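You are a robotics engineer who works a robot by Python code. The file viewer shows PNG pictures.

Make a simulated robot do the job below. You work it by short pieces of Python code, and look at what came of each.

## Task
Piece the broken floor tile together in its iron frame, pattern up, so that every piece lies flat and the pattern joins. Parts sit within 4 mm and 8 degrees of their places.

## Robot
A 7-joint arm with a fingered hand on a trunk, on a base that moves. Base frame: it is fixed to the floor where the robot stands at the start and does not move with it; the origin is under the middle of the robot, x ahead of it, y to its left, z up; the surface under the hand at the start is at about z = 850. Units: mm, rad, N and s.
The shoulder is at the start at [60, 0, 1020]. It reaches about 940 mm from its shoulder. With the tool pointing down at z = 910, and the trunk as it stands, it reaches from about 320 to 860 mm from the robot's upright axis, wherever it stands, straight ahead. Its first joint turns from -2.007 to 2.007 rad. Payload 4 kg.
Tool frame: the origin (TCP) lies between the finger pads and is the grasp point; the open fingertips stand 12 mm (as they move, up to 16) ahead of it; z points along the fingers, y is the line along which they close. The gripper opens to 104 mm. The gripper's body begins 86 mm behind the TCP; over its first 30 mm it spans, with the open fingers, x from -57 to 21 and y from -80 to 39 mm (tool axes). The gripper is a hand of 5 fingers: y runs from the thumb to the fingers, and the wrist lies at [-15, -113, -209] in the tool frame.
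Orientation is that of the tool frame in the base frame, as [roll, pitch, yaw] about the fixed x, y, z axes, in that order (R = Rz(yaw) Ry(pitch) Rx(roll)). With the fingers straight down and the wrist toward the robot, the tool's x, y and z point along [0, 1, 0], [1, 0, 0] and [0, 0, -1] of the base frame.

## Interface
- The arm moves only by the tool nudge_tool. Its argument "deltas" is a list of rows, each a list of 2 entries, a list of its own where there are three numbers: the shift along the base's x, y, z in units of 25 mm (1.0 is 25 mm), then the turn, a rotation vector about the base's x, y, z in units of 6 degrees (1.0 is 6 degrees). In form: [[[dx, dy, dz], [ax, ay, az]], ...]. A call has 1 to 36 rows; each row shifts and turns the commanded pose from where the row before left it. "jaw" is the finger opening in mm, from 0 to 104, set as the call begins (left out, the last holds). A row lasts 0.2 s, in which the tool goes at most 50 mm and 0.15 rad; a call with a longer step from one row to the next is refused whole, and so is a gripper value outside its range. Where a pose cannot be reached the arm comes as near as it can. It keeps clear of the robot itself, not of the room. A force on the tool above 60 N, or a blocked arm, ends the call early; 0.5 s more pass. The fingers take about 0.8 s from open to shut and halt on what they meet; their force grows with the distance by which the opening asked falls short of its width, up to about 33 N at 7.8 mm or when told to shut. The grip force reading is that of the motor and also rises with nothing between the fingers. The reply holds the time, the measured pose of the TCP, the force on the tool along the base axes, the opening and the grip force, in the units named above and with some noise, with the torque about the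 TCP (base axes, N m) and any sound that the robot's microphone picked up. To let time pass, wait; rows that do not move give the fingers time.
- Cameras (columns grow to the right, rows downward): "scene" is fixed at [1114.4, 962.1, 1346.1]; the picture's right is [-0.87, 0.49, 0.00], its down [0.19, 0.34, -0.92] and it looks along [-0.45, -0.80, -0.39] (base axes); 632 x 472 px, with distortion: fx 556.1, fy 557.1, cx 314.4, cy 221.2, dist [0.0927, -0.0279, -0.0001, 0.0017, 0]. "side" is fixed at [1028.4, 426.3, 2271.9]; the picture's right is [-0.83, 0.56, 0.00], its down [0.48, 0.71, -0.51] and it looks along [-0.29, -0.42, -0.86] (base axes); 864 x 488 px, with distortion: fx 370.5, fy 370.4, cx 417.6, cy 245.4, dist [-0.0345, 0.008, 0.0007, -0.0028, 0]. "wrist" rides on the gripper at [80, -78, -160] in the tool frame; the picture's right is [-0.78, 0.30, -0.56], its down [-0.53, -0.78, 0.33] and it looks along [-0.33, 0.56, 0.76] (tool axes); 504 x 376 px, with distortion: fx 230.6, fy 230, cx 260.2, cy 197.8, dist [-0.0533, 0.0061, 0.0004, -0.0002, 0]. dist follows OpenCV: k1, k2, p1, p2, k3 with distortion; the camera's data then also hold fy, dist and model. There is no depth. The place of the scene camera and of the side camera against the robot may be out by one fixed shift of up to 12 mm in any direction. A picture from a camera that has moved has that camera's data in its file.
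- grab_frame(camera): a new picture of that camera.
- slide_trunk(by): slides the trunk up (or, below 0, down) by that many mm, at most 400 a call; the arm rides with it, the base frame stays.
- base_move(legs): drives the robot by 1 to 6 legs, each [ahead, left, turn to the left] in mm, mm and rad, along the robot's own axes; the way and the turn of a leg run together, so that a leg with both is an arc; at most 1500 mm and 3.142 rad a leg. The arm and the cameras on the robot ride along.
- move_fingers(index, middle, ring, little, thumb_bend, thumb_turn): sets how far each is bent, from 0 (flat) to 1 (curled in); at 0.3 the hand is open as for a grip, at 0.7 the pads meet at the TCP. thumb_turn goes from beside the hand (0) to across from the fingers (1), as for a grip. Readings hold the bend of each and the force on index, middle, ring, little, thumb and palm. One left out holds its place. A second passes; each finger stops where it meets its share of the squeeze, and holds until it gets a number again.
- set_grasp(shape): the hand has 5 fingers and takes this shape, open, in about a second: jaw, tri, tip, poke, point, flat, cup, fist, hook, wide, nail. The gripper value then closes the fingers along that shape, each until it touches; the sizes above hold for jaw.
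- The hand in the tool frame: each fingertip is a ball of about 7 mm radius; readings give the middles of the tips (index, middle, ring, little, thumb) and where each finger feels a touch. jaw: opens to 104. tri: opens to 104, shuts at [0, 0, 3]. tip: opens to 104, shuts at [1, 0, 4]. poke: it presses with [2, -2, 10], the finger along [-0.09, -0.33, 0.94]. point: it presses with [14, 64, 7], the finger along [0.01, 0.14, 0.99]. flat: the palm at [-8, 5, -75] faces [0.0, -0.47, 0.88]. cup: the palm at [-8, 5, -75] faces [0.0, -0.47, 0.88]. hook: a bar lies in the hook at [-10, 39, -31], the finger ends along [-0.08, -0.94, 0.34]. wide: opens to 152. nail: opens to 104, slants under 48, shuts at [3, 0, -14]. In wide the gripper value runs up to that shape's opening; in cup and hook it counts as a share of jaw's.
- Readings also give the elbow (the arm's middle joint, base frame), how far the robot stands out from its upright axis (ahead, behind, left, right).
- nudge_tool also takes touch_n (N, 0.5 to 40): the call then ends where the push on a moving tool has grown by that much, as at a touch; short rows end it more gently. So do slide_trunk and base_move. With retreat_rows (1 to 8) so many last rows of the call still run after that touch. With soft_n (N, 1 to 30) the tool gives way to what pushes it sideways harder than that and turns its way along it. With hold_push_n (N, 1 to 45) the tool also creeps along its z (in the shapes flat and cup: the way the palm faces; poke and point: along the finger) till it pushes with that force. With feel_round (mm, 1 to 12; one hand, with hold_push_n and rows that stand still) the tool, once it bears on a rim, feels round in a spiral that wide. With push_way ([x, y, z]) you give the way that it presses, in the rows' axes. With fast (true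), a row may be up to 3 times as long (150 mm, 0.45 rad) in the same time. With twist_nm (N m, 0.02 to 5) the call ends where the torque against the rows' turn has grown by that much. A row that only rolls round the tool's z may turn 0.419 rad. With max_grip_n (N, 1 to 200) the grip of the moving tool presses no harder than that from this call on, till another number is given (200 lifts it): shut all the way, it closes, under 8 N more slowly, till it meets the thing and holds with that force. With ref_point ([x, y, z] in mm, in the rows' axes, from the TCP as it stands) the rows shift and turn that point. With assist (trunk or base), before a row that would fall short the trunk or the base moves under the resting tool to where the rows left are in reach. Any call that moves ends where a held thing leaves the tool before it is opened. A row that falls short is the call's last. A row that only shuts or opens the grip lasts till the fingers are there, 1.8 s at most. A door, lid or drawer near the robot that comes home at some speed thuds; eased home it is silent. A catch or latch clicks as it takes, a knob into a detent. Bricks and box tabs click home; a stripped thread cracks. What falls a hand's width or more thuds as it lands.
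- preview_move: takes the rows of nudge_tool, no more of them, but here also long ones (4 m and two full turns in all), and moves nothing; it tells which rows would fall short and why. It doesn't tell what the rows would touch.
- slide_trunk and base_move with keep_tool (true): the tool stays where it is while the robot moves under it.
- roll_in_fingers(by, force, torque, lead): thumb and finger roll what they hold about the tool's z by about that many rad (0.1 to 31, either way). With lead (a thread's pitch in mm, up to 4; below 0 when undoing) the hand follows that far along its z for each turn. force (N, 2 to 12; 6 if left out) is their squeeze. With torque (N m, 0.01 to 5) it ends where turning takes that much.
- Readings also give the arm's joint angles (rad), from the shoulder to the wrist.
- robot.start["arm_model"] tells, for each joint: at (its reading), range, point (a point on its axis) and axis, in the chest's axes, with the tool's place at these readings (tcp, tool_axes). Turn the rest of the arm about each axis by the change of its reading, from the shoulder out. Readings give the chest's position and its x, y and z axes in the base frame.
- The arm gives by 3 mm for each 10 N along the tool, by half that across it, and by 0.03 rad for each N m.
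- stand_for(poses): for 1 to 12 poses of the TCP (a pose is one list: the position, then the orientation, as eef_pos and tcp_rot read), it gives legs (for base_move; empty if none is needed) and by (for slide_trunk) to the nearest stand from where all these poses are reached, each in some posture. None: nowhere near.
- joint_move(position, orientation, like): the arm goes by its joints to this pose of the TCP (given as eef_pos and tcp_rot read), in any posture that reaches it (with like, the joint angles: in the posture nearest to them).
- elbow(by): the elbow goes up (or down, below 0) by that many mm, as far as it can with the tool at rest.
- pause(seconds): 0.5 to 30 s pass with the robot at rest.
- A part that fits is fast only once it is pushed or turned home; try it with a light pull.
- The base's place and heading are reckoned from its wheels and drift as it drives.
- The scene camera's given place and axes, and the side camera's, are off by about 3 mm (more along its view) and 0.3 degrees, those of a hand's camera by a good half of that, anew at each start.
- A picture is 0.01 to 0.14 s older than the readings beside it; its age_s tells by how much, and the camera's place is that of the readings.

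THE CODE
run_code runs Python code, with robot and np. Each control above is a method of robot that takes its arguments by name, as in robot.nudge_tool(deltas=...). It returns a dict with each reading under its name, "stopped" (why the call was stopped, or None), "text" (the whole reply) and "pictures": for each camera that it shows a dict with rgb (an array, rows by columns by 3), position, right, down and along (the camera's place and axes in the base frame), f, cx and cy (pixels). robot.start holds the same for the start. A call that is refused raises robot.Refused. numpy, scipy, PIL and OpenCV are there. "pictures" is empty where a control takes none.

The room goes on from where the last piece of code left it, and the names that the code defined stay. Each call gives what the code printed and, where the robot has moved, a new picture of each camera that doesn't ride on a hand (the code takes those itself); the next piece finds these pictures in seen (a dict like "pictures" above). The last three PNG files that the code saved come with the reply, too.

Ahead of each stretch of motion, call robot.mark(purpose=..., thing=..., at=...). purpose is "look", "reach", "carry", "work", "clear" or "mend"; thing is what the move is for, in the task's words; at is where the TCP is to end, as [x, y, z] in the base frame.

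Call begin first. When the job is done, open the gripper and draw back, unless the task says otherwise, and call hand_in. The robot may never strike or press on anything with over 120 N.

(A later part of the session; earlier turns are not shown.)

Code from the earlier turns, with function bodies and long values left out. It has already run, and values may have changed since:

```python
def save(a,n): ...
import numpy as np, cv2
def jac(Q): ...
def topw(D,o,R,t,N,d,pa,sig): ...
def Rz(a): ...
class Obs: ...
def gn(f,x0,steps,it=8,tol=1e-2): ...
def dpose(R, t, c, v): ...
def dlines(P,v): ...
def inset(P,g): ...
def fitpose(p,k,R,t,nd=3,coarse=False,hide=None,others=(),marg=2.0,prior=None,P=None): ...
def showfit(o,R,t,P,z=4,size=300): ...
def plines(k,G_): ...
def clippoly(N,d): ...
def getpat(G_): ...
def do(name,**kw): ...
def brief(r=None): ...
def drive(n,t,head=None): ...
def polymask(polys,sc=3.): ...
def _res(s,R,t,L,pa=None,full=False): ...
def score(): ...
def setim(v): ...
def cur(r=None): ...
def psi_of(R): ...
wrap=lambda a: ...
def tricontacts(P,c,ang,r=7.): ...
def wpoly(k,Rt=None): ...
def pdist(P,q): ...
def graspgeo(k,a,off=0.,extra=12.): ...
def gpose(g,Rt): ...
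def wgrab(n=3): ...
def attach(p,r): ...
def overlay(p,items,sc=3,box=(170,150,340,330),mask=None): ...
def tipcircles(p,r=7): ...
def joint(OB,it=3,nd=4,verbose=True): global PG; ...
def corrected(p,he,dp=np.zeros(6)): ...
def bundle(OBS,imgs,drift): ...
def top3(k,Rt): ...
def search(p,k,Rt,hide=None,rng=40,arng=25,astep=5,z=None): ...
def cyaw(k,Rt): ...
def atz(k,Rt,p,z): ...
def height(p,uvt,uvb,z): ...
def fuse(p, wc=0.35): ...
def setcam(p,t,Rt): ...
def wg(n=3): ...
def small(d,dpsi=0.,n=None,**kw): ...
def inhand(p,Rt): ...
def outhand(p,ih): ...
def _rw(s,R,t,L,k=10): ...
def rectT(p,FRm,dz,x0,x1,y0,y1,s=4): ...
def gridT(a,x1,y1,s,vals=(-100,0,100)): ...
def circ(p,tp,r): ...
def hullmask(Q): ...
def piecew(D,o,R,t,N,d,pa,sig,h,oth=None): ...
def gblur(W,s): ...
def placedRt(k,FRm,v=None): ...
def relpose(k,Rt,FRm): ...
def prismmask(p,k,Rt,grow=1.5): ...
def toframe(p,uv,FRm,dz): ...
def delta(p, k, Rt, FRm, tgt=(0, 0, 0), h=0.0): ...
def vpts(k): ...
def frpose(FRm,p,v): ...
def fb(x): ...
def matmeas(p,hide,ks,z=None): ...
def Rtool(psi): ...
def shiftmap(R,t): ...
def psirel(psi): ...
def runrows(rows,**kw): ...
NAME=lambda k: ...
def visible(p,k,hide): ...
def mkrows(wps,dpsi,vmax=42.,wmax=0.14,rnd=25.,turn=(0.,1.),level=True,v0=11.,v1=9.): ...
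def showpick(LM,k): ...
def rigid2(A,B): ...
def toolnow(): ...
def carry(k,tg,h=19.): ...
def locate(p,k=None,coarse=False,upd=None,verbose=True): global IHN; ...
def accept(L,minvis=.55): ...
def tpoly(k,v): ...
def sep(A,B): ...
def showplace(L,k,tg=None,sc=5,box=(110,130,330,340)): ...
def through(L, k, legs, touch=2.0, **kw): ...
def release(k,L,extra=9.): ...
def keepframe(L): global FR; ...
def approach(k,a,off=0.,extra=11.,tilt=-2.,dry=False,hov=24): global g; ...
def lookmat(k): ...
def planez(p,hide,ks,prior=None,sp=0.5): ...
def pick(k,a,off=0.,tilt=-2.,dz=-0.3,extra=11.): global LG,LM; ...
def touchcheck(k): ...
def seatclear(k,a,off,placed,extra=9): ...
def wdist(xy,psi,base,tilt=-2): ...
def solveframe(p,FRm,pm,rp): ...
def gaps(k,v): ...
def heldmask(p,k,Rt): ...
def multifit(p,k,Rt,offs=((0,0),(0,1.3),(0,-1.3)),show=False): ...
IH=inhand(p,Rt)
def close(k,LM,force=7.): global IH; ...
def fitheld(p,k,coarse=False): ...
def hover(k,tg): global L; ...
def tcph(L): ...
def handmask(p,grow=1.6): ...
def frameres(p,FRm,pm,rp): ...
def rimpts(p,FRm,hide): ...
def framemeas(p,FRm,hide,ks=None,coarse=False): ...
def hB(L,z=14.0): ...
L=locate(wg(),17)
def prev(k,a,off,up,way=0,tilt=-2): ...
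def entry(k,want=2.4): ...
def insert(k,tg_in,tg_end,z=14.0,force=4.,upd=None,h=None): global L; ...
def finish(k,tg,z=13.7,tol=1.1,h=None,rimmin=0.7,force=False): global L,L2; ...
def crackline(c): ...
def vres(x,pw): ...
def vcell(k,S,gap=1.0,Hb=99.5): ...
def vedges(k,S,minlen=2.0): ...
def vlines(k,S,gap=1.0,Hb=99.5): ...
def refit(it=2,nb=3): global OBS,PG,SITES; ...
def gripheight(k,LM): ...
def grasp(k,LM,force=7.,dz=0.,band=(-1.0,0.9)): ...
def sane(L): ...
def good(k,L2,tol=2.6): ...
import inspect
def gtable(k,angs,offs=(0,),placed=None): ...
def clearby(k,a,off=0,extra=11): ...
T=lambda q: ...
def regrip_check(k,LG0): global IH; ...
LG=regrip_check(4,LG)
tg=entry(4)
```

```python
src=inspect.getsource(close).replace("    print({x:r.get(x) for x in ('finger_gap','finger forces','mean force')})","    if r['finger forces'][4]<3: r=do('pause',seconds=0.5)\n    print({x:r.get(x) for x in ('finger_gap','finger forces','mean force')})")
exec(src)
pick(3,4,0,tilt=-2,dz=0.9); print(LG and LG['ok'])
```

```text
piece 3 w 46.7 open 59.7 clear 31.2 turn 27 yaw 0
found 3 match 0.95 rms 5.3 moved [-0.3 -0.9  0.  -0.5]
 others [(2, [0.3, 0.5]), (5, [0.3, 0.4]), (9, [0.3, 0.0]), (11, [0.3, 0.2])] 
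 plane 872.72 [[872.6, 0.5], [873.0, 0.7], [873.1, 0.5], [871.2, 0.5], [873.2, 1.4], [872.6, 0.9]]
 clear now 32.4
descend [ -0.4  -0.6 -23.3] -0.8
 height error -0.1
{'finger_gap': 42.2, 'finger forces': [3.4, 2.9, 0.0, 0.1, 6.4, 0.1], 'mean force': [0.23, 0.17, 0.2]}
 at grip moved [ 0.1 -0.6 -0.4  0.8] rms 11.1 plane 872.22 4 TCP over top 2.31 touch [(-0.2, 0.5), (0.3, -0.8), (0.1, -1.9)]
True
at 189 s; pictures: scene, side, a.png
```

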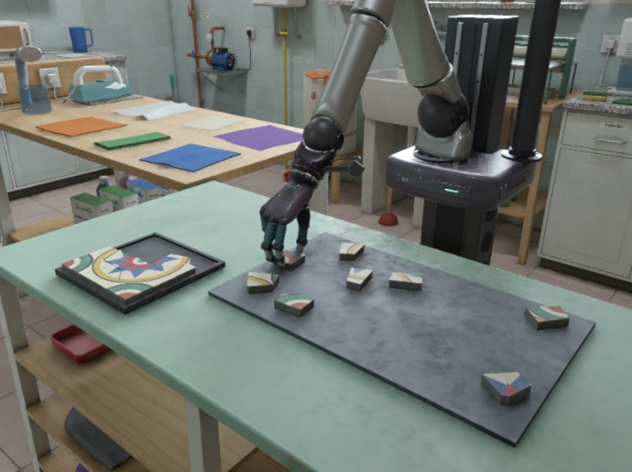

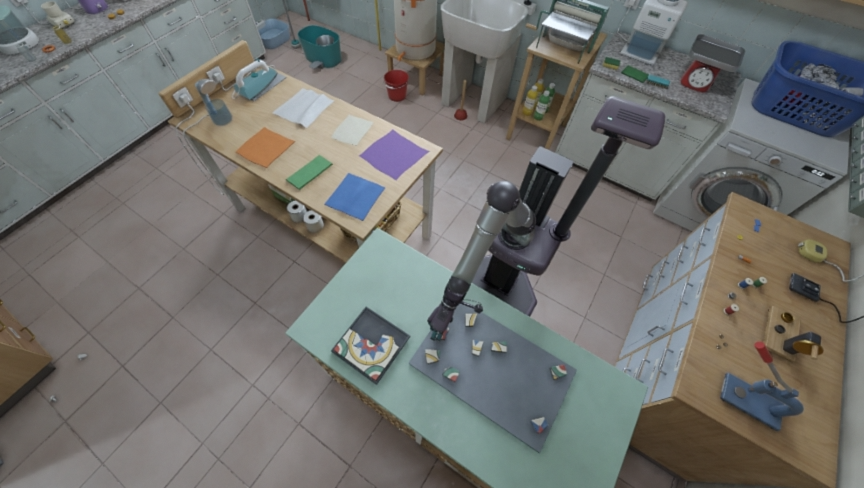

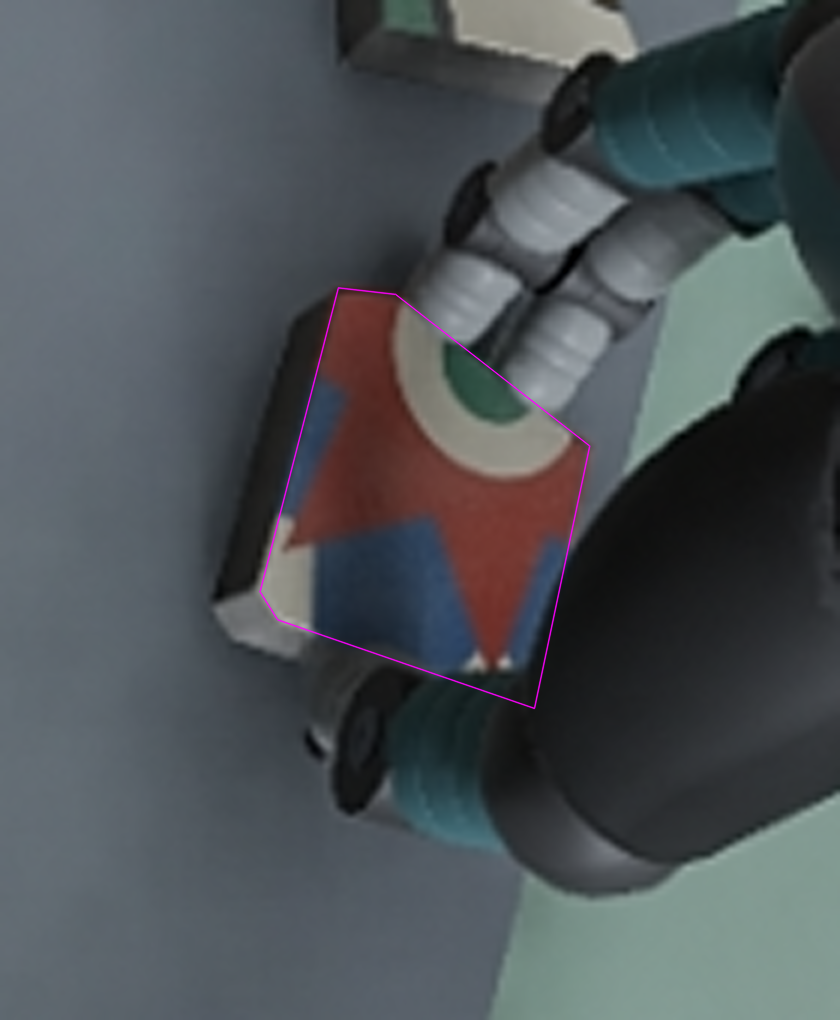

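```python
tg=entry(3); print(tg,gaps(3,(-0.6,0.2,0)))
hover(3,tg)
if sane(L): insert(3,tg,(-0.9,0.0,0),z=14.3)
```

```text
(np.float64(-2.5), np.float64(-1.75), 0.0) {13: 1.9, 15: 0.6, 4: 1.0}
carry turn 4 to yaw 3
{'eef_pos': [917.8, -31.1, 894.3], 'finger_gap': 40.1, 'finger forces': [3.4, 2.8, 0.1, 0.0, 6.2, 0.0], 'joint angles': [0.853, 1.098, 0.771, 1.126, -0.527, 0.511, -0.311]}
 in hand moved [ 0.69 -0.22  0.31] turned [ 0.8 -1.1  0.9] rms 11.4
 frame fit [ 1.88  1.12 -0.78] [-0.0005 -0.0078 -0.0043] rim pts 109 res 0.49
 placed 4: -0.7 0.6 -0.7d (e7 v1.0); 14: 0.9 -0.4 0.3d (e8 v1.0); 13: -0.3 1.1 0.1d (e6 v1.0); 0: 0.5 -0.3 -0.2d (e7 v1.0); 17: 0.7 0.8 0.0d (e7 v1.0); 12: -0.5 0.5 -0.5d (e7 v0.4); 10: -1.4 1.9 1.1d (e10 v0.4)
 held at [-6.57  1.08] -1.01 h 20.89
{13: 6.2, 15: 6.3, 4: -0.7} {13: 4.4, 15: 2.5, 4: 2.7} TCP over tops 23.5
{'eef_pos': [924.3, -30.1, 885.5], 'finger_gap': 41.8, 'contact_force': [0.0, -0.2, -0.3], 'finger forces': [2.4, 1.7, 0.1, 0.0, 4.5, 0.1], 'touch': [[9.9, 22.7, 3.7], [-8.0, 20.8, 3.9], None, None, [1.0, -26.2, 3.6]]}
 in hand moved [ 0.45 -0.65  0.35] turned [ 0.4 -0.7  0.6] rms 10.9
 frame fit [0.93 0.73 0.11] [-0.0004 -0.0084 -0.0038] rim pts 101 res 0.32
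 placed 4: -0.7 0.6 -0.6d (e6 v1.0); 14: 1.0 -0.4 0.3d (e8 v1.0); 13: -0.3 1.2 0.2d (e6 v1.0); 0: 0.5 -0.2 -0.3d (e7 v1.0); 17: 0.7 0.8 -0.0d (e7 v1.0); 12: -0.5 0.7 -0.7d (e6 v0.4); 10: -1.4 1.8 1.0d (e6 v0.4)
 held at [ 0.06 -0.92] 0.34 h 11.46
{13: 1.8, 15: -0.1, 10: 6.6, 4: 2.3} TCP over tops 14.1
at 193 s; pictures: scene, side, a.png
```

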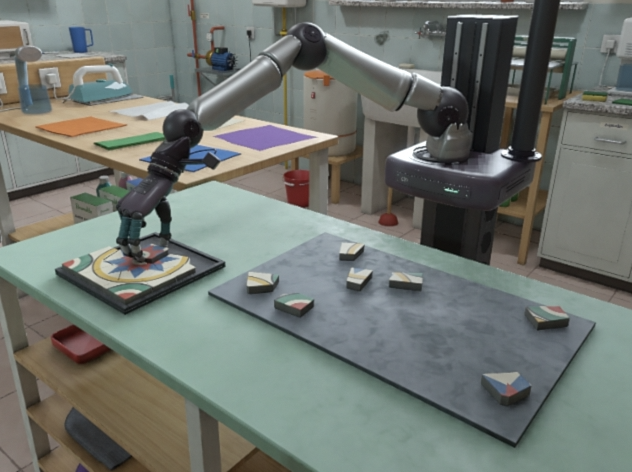

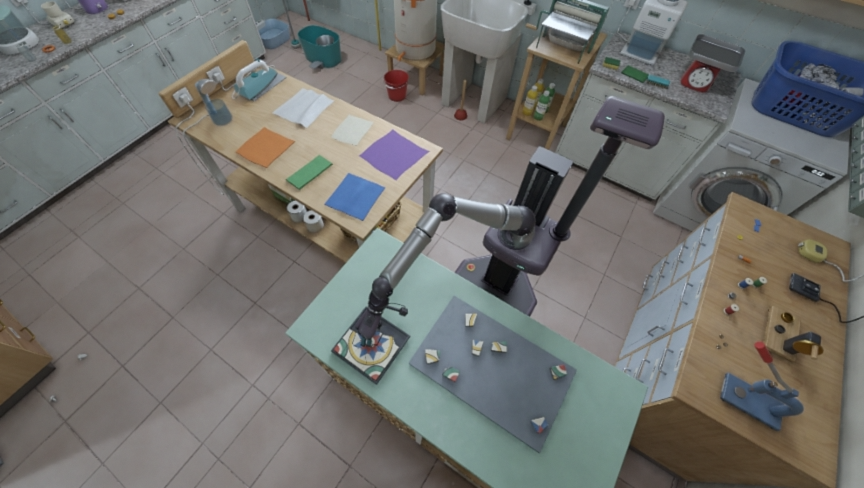

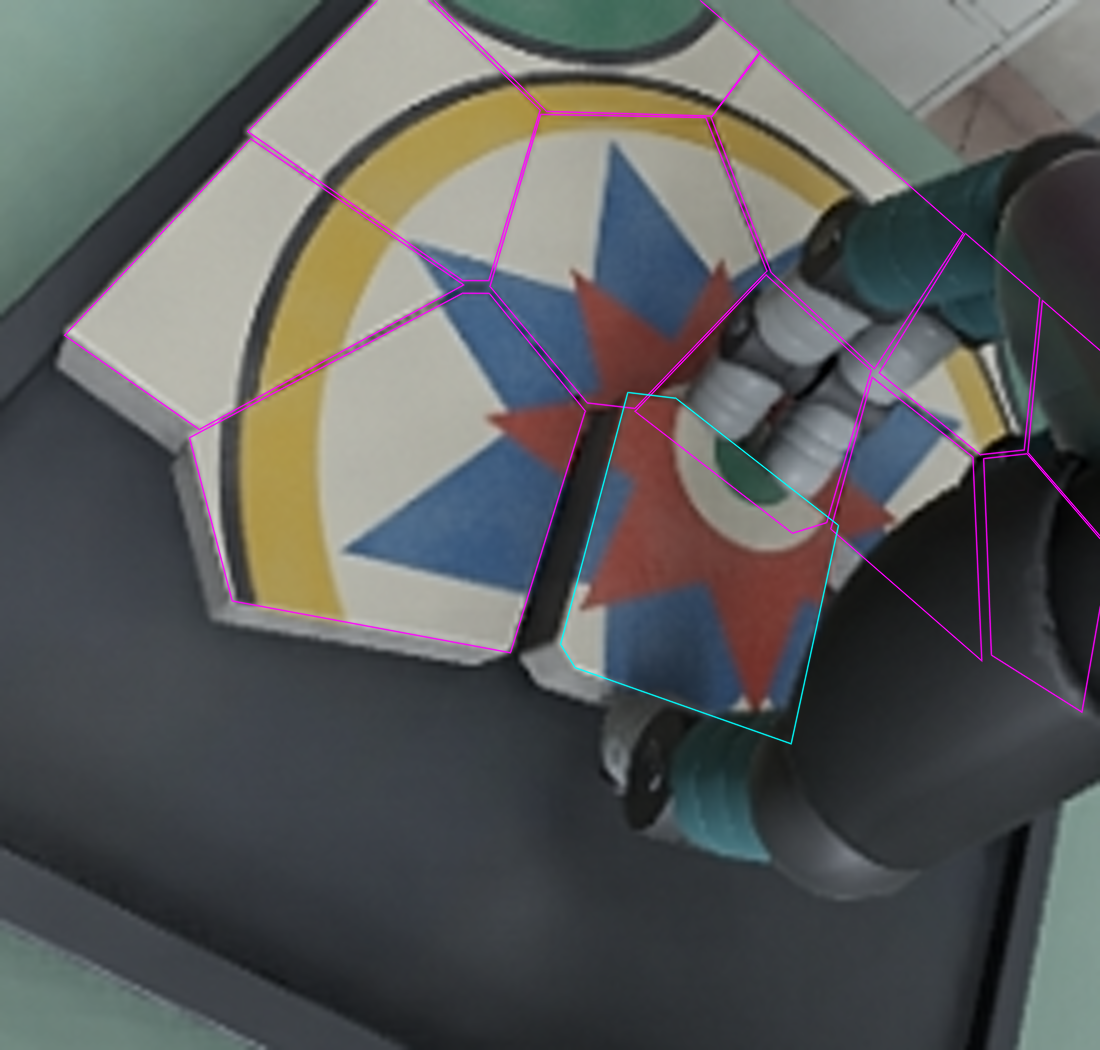

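```python
finish(3,np.array((-0.2,0.2,0)),z=14.4)
```

```text
{'eef_pos': [922.8, -29.3, 886.9], 'finger_gap': 41.8, 'contact_force': [0.1, 0.0, -0.1], 'finger forces': [2.5, 1.9, 0.0, 0.1, 4.4, 0.0], 'touch': [[10.1, 22.1, 4.1], [-8.2, 20.2, 2.6], None, None, [0.9, -26.6, 3.1]]}
 in hand moved [ 0.54 -0.56  0.35] turned [ 0.4 -0.7  0.6] rms 10.8
 frame fit [0.1  0.44 0.35] [ 0.0011 -0.0072 -0.0039] rim pts 102 res 0.28
 placed 4: -0.7 0.7 -0.6d (e6 v1.0); 14: 1.1 -0.3 0.2d (e7 v1.0); 13: -0.2 1.2 0.1d (e6 v1.0); 0: 0.6 -0.2 -0.3d (e7 v1.0); 17: 0.8 0.9 -0.0d (e7 v1.0); 12: -0.3 0.8 -0.4d (e6 v0.4); 10: -1.3 1.7 0.9d (e6 v0.4)
 held at [-0.05  0.39] -0.19 h 11.88
{13: 1.2, 15: 0.0, 10: 7.0, 4: 1.2} TCP over tops 14.5
 frame fit [-0.11  0.14  0.25] [ 0.0015 -0.0072 -0.0031] rim pts 102 res 0.26
 placed 4: -0.7 0.7 -0.6d (e8 v1.0); 14: 1.1 -0.3 0.2d (e8 v1.0); 13: -0.2 1.2 0.2d (e6 v1.0); 0: 0.7 -0.2 -0.2d (e7 v1.0); 17: 0.8 0.9 -0.0d (e7 v1.0); 12: -0.3 0.8 -0.5d (e6 v0.4); 15: 0.1 1.5 0.2d (e7 v0.4); 10: -1.3 1.8 1.0d (e7 v0.5); 3: -0.1 0.7 -0.1d (e8 v0.9)
 release shift [-0.01  0.33] 0.1 {13: 1.1, 15: 0.1, 4: 0.9}
at 196 s; pictures: scene, side, a.png
```

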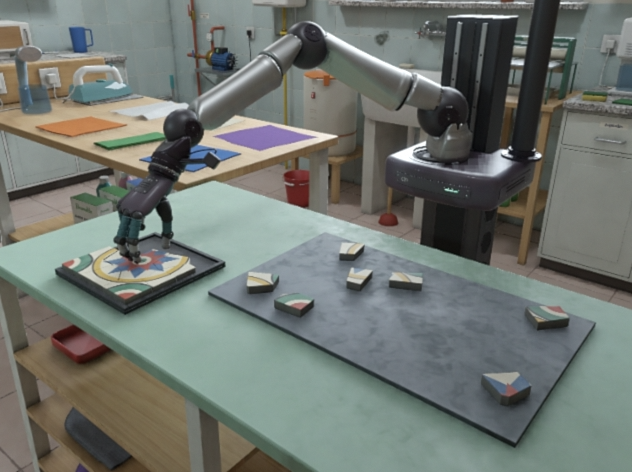

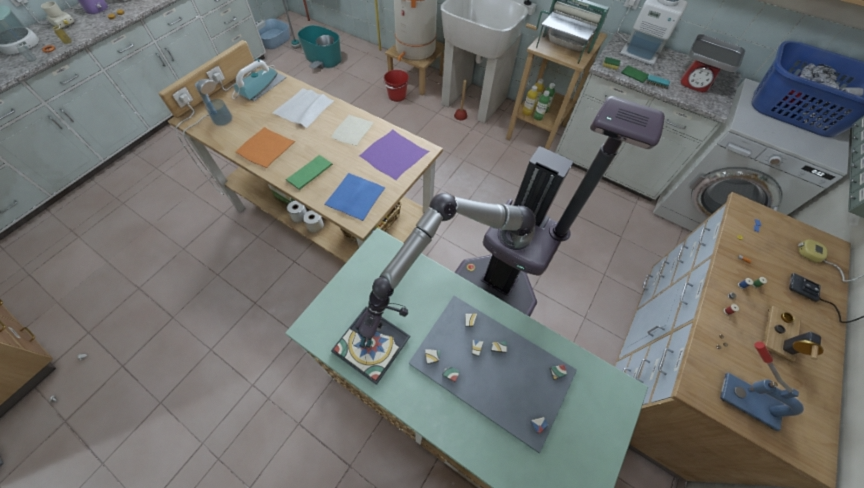

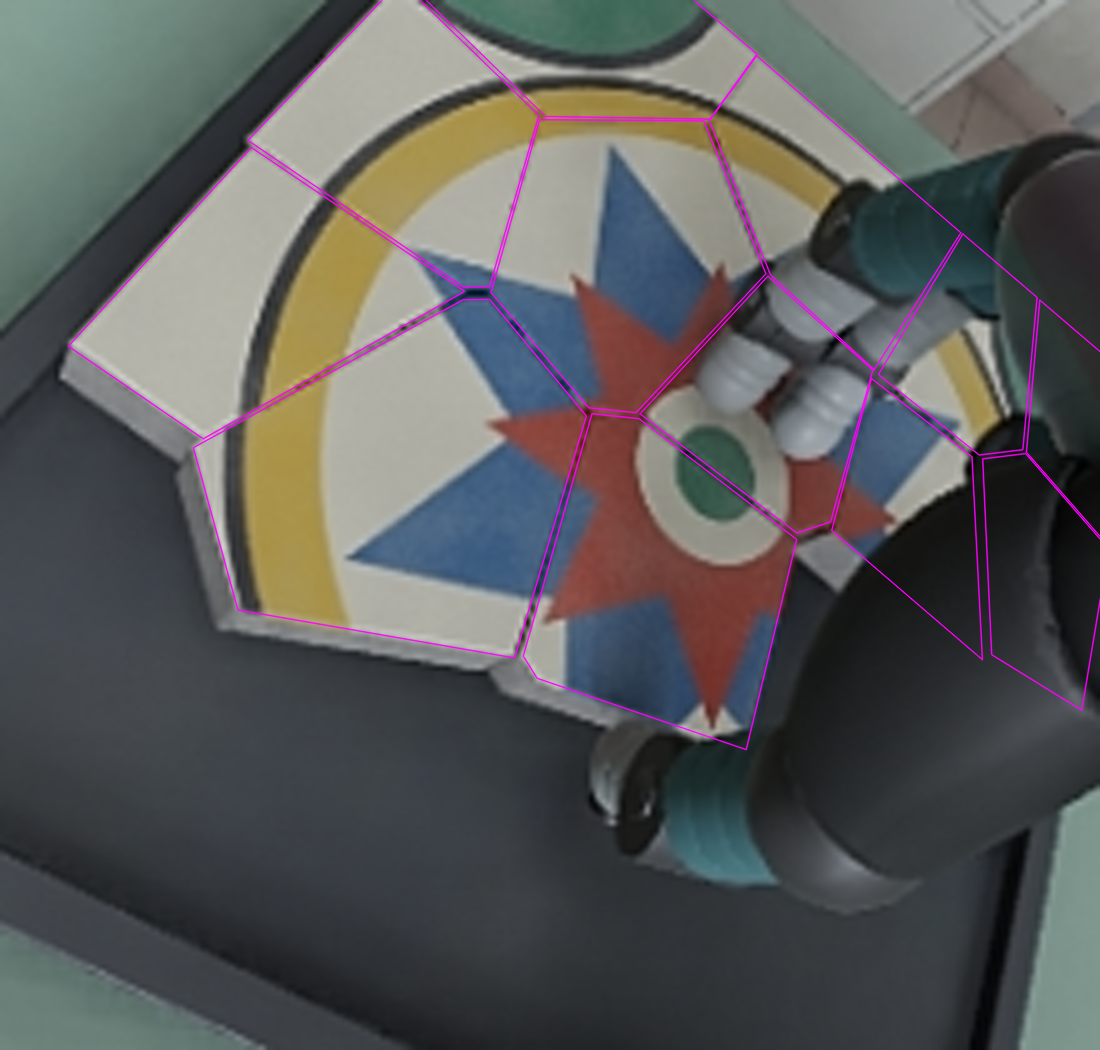

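```python
gtable(18,[352,356])
pick(18,352,0,tilt=-2,dz=1.0); print(LG and LG['ok'])
```

```text
18 352 0 w 47.0 clear 135.3 ct [(28.4, 1.4, 1.0, 10.0), (28.8, 1.4, 1.0, 14.1), (32.4, -1.6, 4.0, 13.2)] seat [np.float64(-19.4), np.float64(-16.0), np.float64(7.9)] yaw -34
18 356 0 w 47.1 clear 133.2 ct [(29.0, -2.6, 1.0, 8.0), (28.2, -2.6, 1.0, 16.1), (32.5, 2.4, 4.0, 11.8)] seat [np.float64(-16.8), np.float64(-17.7), np.float64(9.9)] yaw -30
piece 18 w 47.0 open 58.4 clear 135.3 turn -37 yaw -34
found 18 match 0.96 rms 3.3 moved [ 1.9 -2.7  0.   0.2]
 others [] 
 plane 872.64 [[872.6, 0.5], [873.1, 1.5]]
 clear now 135.2
descend [  0.7  -3.5 -17.8] 0.0
 height error 3.62
 height error -0.05
{'finger_gap': 41.4, 'finger forces': [3.4, 3.1, 0.1, 0.0, 6.4, 0.0], 'mean force': [0.21, 0.24, 0.04]}
 at grip moved [-1.9 -1.   0.  -0.7] rms 5.4 plane 872.62 1 TCP over top 2.84 touch [(0.3, -0.6), (-0.0, -0.2), (0.6, -0.8)]
True
at 205 s; pictures: scene, side, a.png
```

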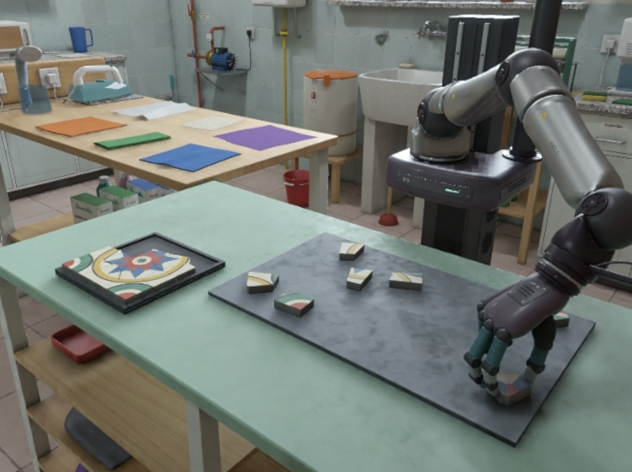

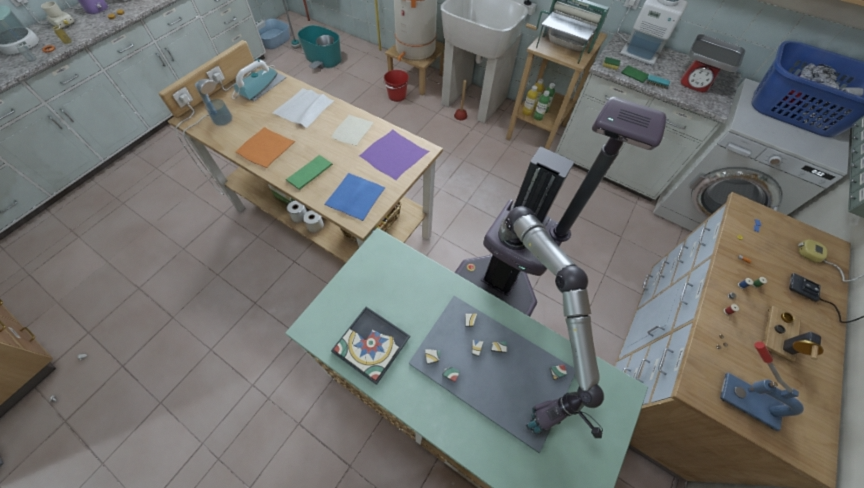

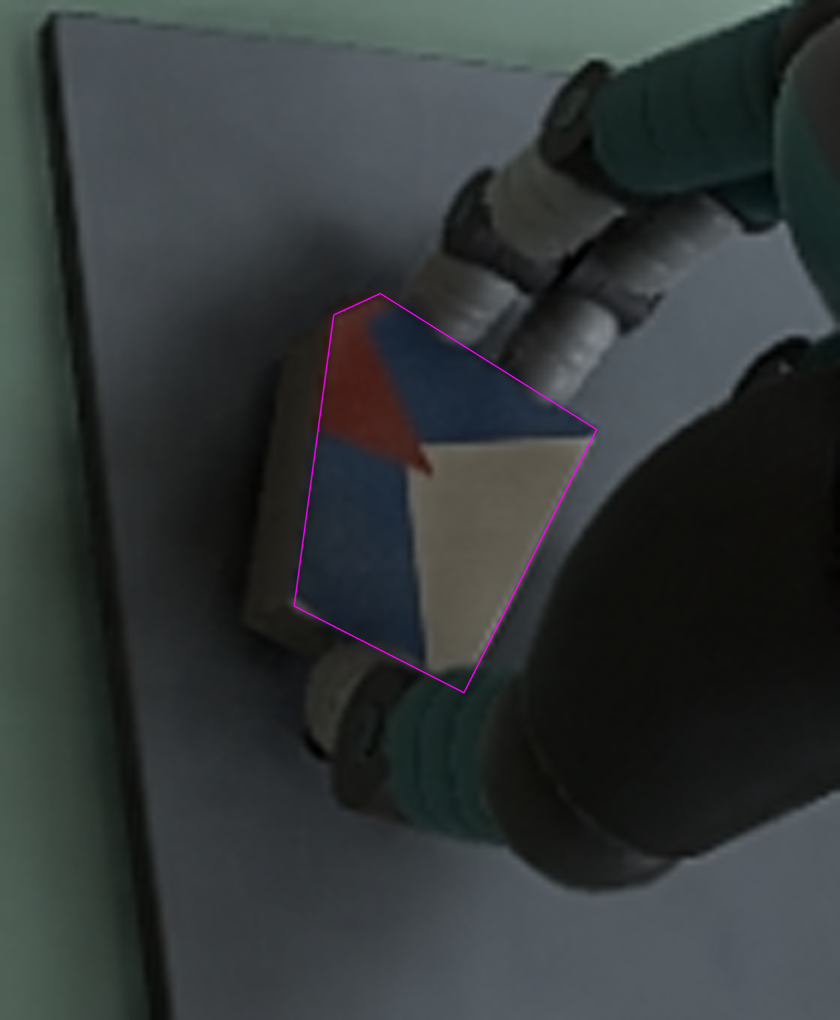

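```python
tg=entry(18); print(tg,gaps(18,(-0.4,0.5,0)))
hover(18,tg)
if sane(L): insert(18,tg,(-0.7,0.4,0),z=14.3)
```

```text
(np.float64(-3.25), np.float64(-1.25), 0.0) {1: 4.3, 15: 1.7, 10: -0.2, 3: 1.2}
carry turn 26 to yaw -8
{'eef_pos': [942.5, -72.9, 892.7], 'finger_gap': 41.3, 'finger forces': [3.0, 3.2, 0.0, 0.0, 6.1, 0.0], 'joint angles': [0.794, 1.101, 0.63, 1.025, -0.487, 0.503, -0.175]}
 in hand moved [ 0.01  0.02 -0.01] turned [ 0.1 -0.7 -0.9] rms 15.2
 frame fit [-0.51 -1.59  0.69] [-0.0009 -0.008  -0.0029] rim pts 84 res 0.71
 placed 4: -0.7 0.7 -0.6d (e7 v1.0); 14: 1.1 -0.3 0.2d (e8 v1.0); 13: -0.3 1.3 0.0d (e6 v1.0); 3: -0.1 0.8 -0.0d (e10 v1.0); 0: 0.6 -0.1 -0.2d (e8 v1.0); 17: 0.7 1.0 0.0d (e8 v1.0); 12: -0.3 0.4 -0.4d (e9 v1.0); 15: 0.2 1.6 0.2d (e8 v1.0); 16: -0.5 0.7 0.4d (e9 v0.8); 10: -0.9 1.6 1.1d (e9 v0.3)
 held at [ 0.35 -2.29] 1.02 h 17.12
{1: 1.6, 15: 3.7, 10: -0.9, 3: 3.7} {1: 5.7, 15: 5.4, 10: 2.4, 3: 2.6} TCP over tops 20.0
at 211 s; pictures: scene, side, a.png
```

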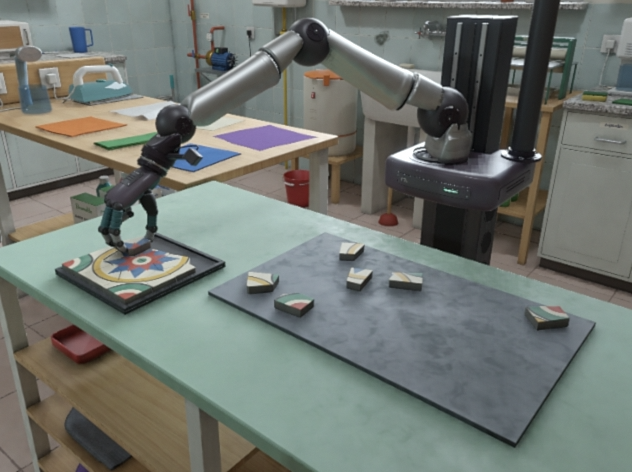

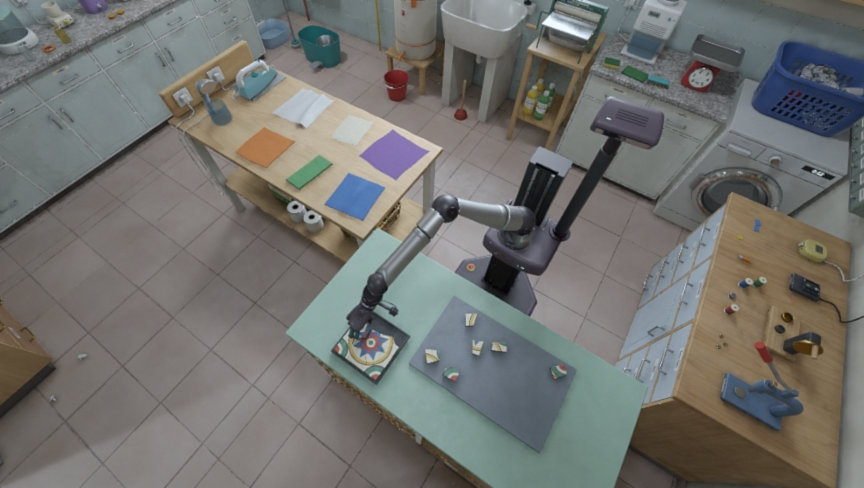

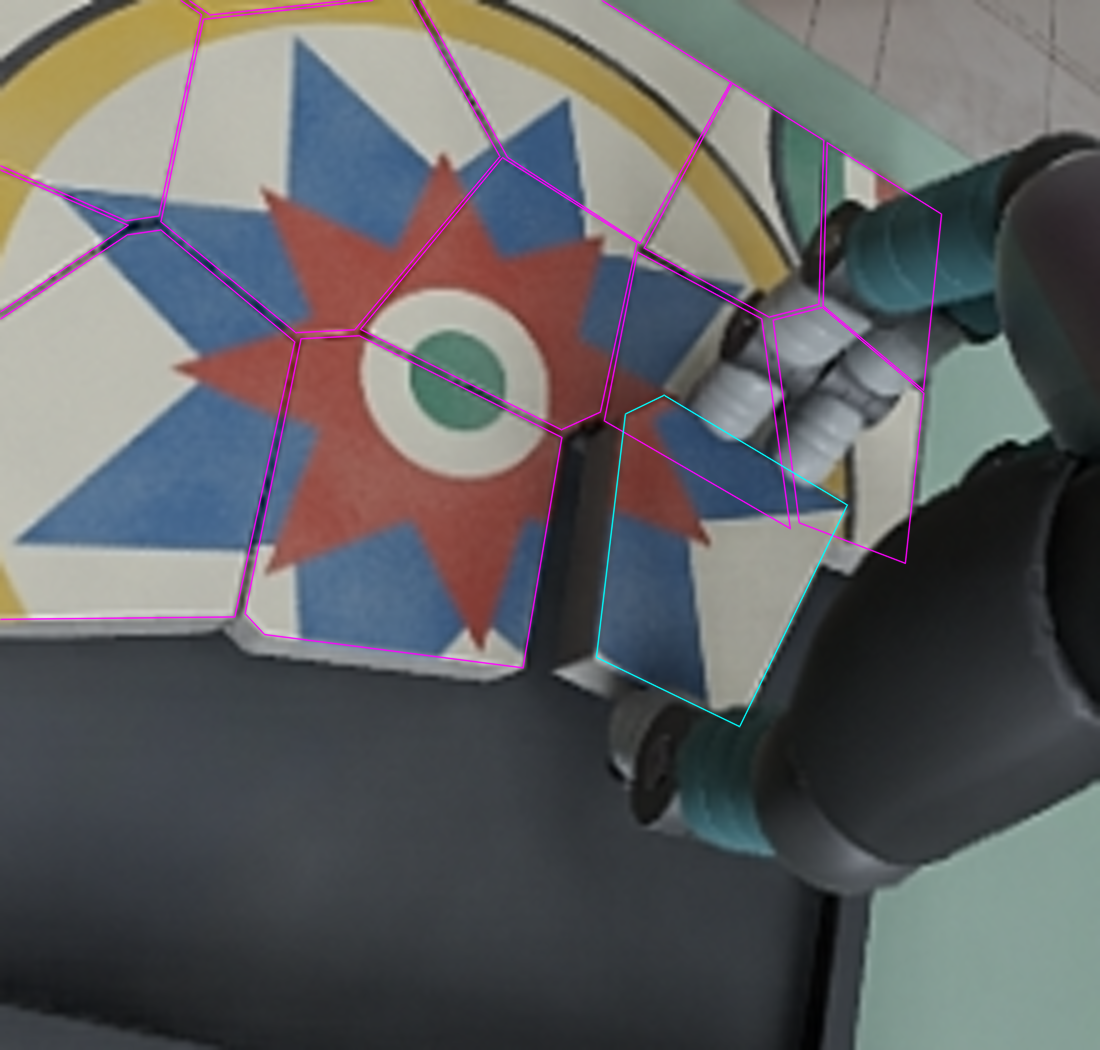

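```python
insert(18,tg,(-0.8,0.5,0),z=14.5)
```

```text
{'eef_pos': [939.0, -69.2, 889.6], 'finger_gap': 43.0, 'contact_force': [-0.4, 0.5, -0.5], 'finger forces': [1.8, 2.0, 0.0, 0.0, 3.8, 0.2], 'touch': [[9.2, 23.2, 4.4], [-8.7, 22.6, 3.8], None, None, [0.3, -23.9, 2.5]]}
 in hand moved [0.24 0.29 0.03] turned [ 0.2 -0.1  0.1] rms 13.7
 frame fit [-0.63 -0.48  0.36] [ 0.0001 -0.0073 -0.0041] rim pts 90 res 0.43
 placed 4: -0.7 0.7 -0.6d (e7 v1.0); 14: 1.1 -0.3 0.2d (e8 v1.0); 13: -0.3 1.3 0.1d (e6 v1.0); 3: 0.1 1.0 0.0d (e7 v1.0); 0: 0.6 -0.1 -0.2d (e7 v1.0); 17: 0.8 1.0 0.0d (e7 v1.0); 12: -0.2 0.4 -0.3d (e8 v1.0); 15: 0.3 1.6 0.2d (e7 v1.0); 16: -0.5 0.5 0.6d (e8 v0.7); 10: -1.1 2.5 0.8d (e8 v0.3); 1: 0.1 0.4 0.9d (e9 v0.3)
 held at [-1.09  1.59] -0.91 h 14.6
{1: 5.4, 15: 1.9, 10: 0.3, 3: -0.1} TCP over tops 17.5
at 212 s; pictures: scene, side, a.png
```

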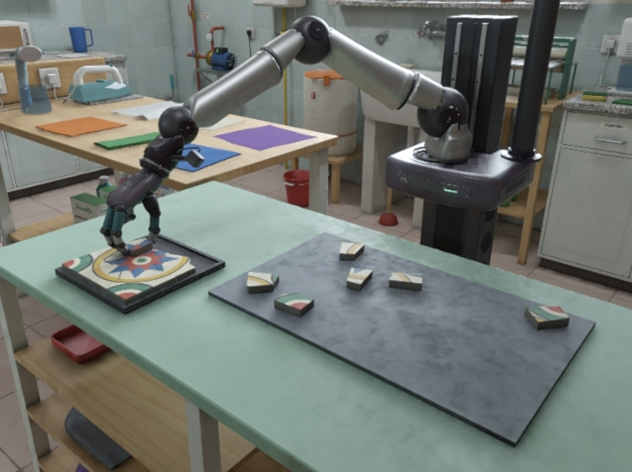

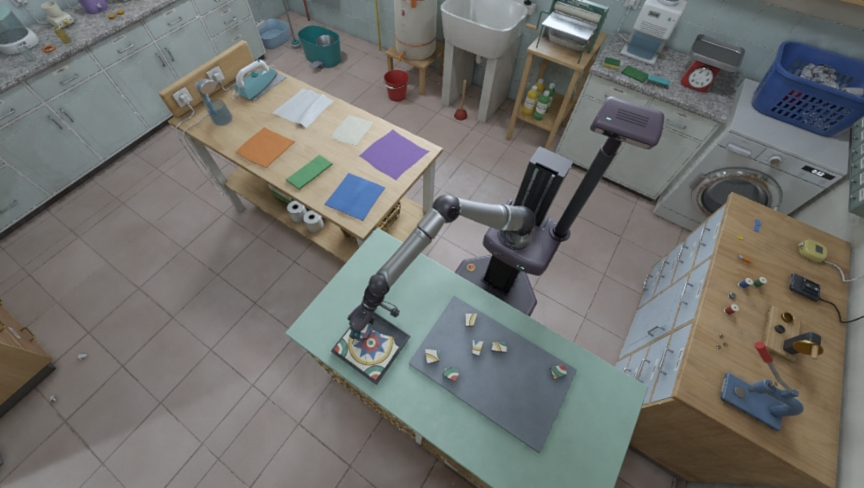

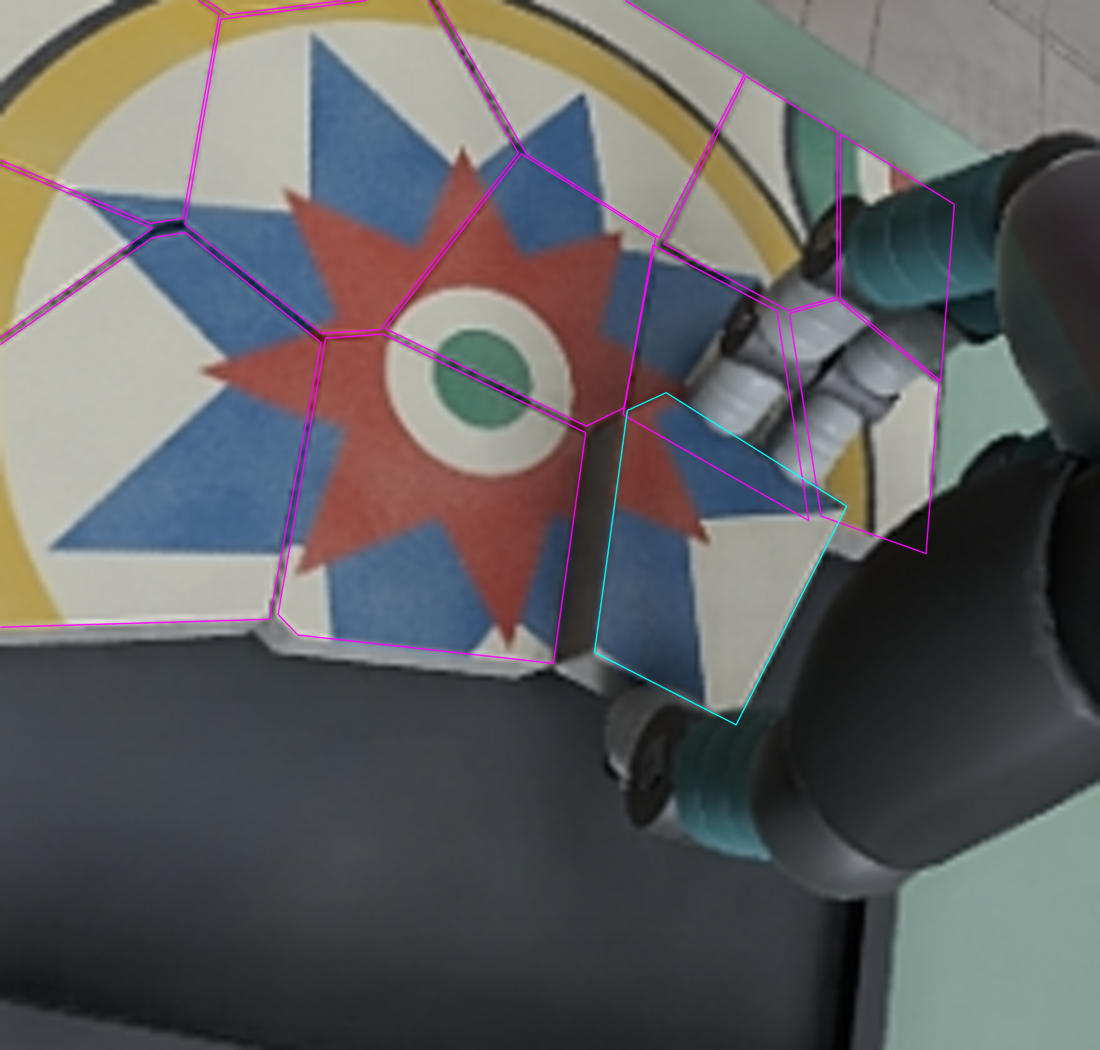

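```python
h_=hB(L,14.3)
r=through(L,18,[((-1.8,0.2,0),14.6,1),((-1.6,0.2,0),h_,2),((-1.1,0.3,0),h_,1)],touch=1.6)
L=locate(wg(),18); accept(L); keepframe(L); print(gaps(18,L['v']),'TCP over tops',round(tcph(L),1)); save(showplace(L,18),'a.png')
```

```text
{'eef_pos': [937.6, -70.7, 885.5], 'finger_gap': 42.9, 'contact_force': [-0.6, -0.4, -0.3], 'finger forces': [2.0, 2.3, 0.0, 0.1, 3.8, 0.0], 'touch': [[9.4, 22.5, 3.2], [-8.8, 23.8, 6.3], None, None, [0.0, -24.0, 3.0]]}
 in hand moved [0.43 0.28 0.11] turned [ 0.3  0.2 -0.1] rms 14.9
 frame fit [-0.5   0.43  0.28] [-0.0018 -0.0067 -0.002 ] rim pts 93 res 0.34
 placed 4: -0.7 0.7 -0.6d (e7 v1.0); 14: 1.1 -0.2 0.2d (e8 v1.0); 13: -0.2 1.3 0.2d (e6 v1.0); 0: 0.6 -0.1 -0.2d (e8 v1.0); 3: 0.1 1.0 0.1d (e7 v1.0); 17: 0.7 1.0 0.0d (e7 v1.0); 12: -0.2 0.3 -0.4d (e8 v1.0); 15: 0.3 1.5 0.2d (e8 v1.0); 16: -0.5 0.6 0.4d (e7 v0.8); 10: -0.8 1.6 2.0d (e7 v0.3); 1: -0.1 0.4 0.8d (e16 v0.3)
 held at [-3.22  0.02] -0.28 h 10.74
{1: 5.9, 15: 4.5, 10: 2.4, 3: 1.5} TCP over tops 13.7
at 213 s; pictures: scene, side, a.png
```

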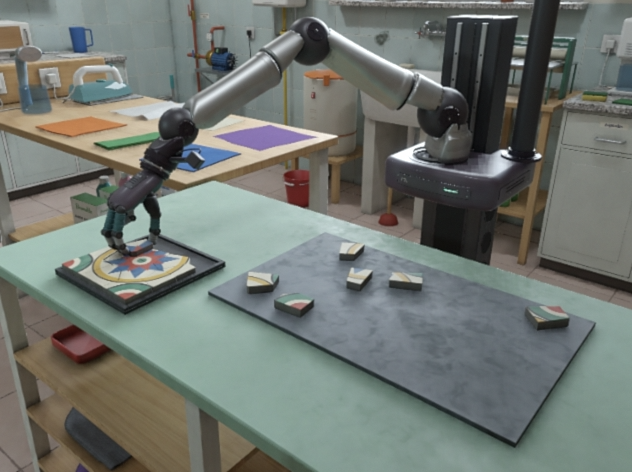

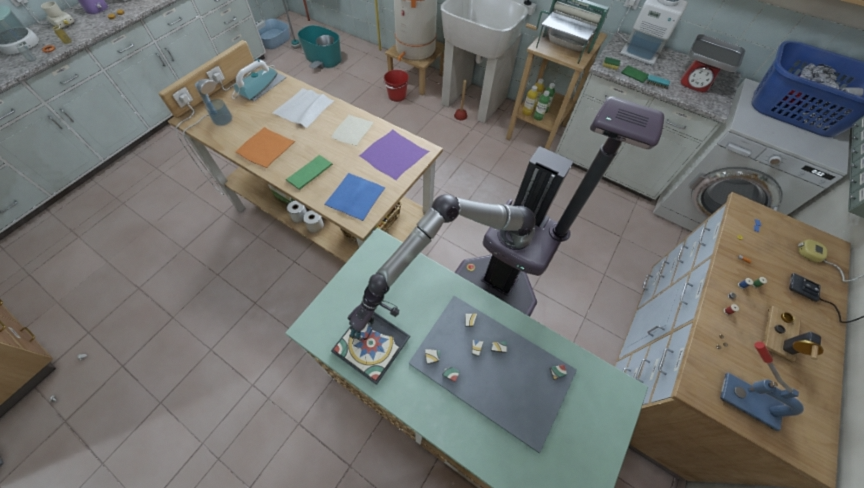

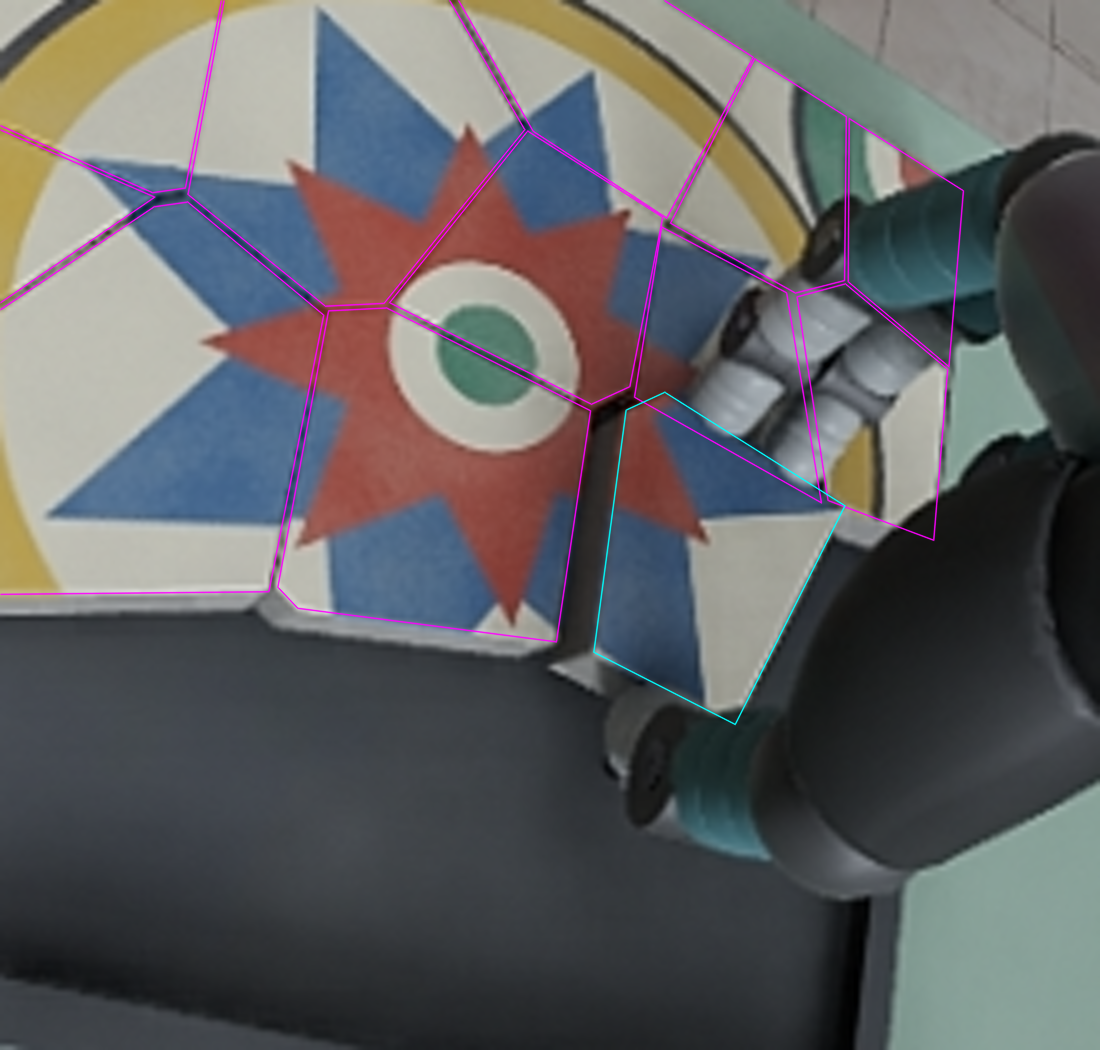

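```python
finish(18,np.array((-0.5,0.5,0)),z=14.4,tol=1.2)
```

```text
{'eef_pos': [939.8, -70.4, 886.5], 'finger_gap': 42.9, 'contact_force': [-0.8, 0.4, -0.1], 'finger forces': [1.9, 2.0, 0.0, 0.1, 4.1, 0.1], 'touch': [[9.2, 23.7, 4.0], [-9.0, 22.9, 3.8], None, None, [0.2, -23.7, 2.9]]}
 in hand moved [0.41 0.25 0.1 ] turned [ 0.3 -0.  -0. ] rms 13.5
 frame fit [-0.83 -0.69 -0.27] [-0.0009 -0.0076 -0.0025] rim pts 84 res 0.31
 placed 4: -0.6 0.7 -0.5d (e8 v1.0); 14: 1.1 -0.2 0.3d (e8 v1.0); 13: -0.2 1.3 0.2d (e6 v1.0); 3: 0.1 1.1 0.1d (e8 v1.0); 0: 0.6 -0.1 -0.1d (e7 v1.0); 17: 0.8 1.0 0.1d (e7 v1.0); 12: -0.1 0.3 -0.4d (e8 v1.0); 15: 0.3 1.5 0.2d (e8 v1.0); 16: -0.4 0.6 0.6d (e9 v0.7); 10: -0.2 1.8 2.6d (e9 v0.3); 1: 0.1 0.4 0.9d (e12 v0.3)
 held at [-0.36  0.51] 0.13 h 12.0
{1: 4.3, 15: 2.2, 10: -0.2, 3: 1.5} TCP over tops 14.9
 frame fit [-0.61 -0.48 -0.22] [-0.0004 -0.0078 -0.0025] rim pts 83 res 0.32
 placed 4: -0.6 0.8 -0.6d (e8 v1.0); 14: 1.1 -0.2 0.3d (e8 v1.0); 13: -0.2 1.3 0.1d (e7 v1.0); 3: 0.1 1.1 0.0d (e10 v1.0); 0: 0.7 -0.1 -0.1d (e8 v1.0); 17: 0.8 1.0 0.1d (e7 v1.0); 12: -0.2 0.3 -0.5d (e9 v1.0); 15: 0.4 1.6 0.3d (e8 v1.0); 16: -0.4 0.6 0.7d (e9 v0.7); 10: -0.7 1.9 0.5d (e12 v0.6); 1: 0.2 0.4 0.5d (e11 v0.5); 18: -1.4 -3.3 1.9d (e9 v1.0)
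 release shift [-1.02 -3.84] 1.8 {1: 2.8, 15: 5.6, 10: 0.6, 3: 4.6}
at 215 s; pictures: scene, side, a.png
```

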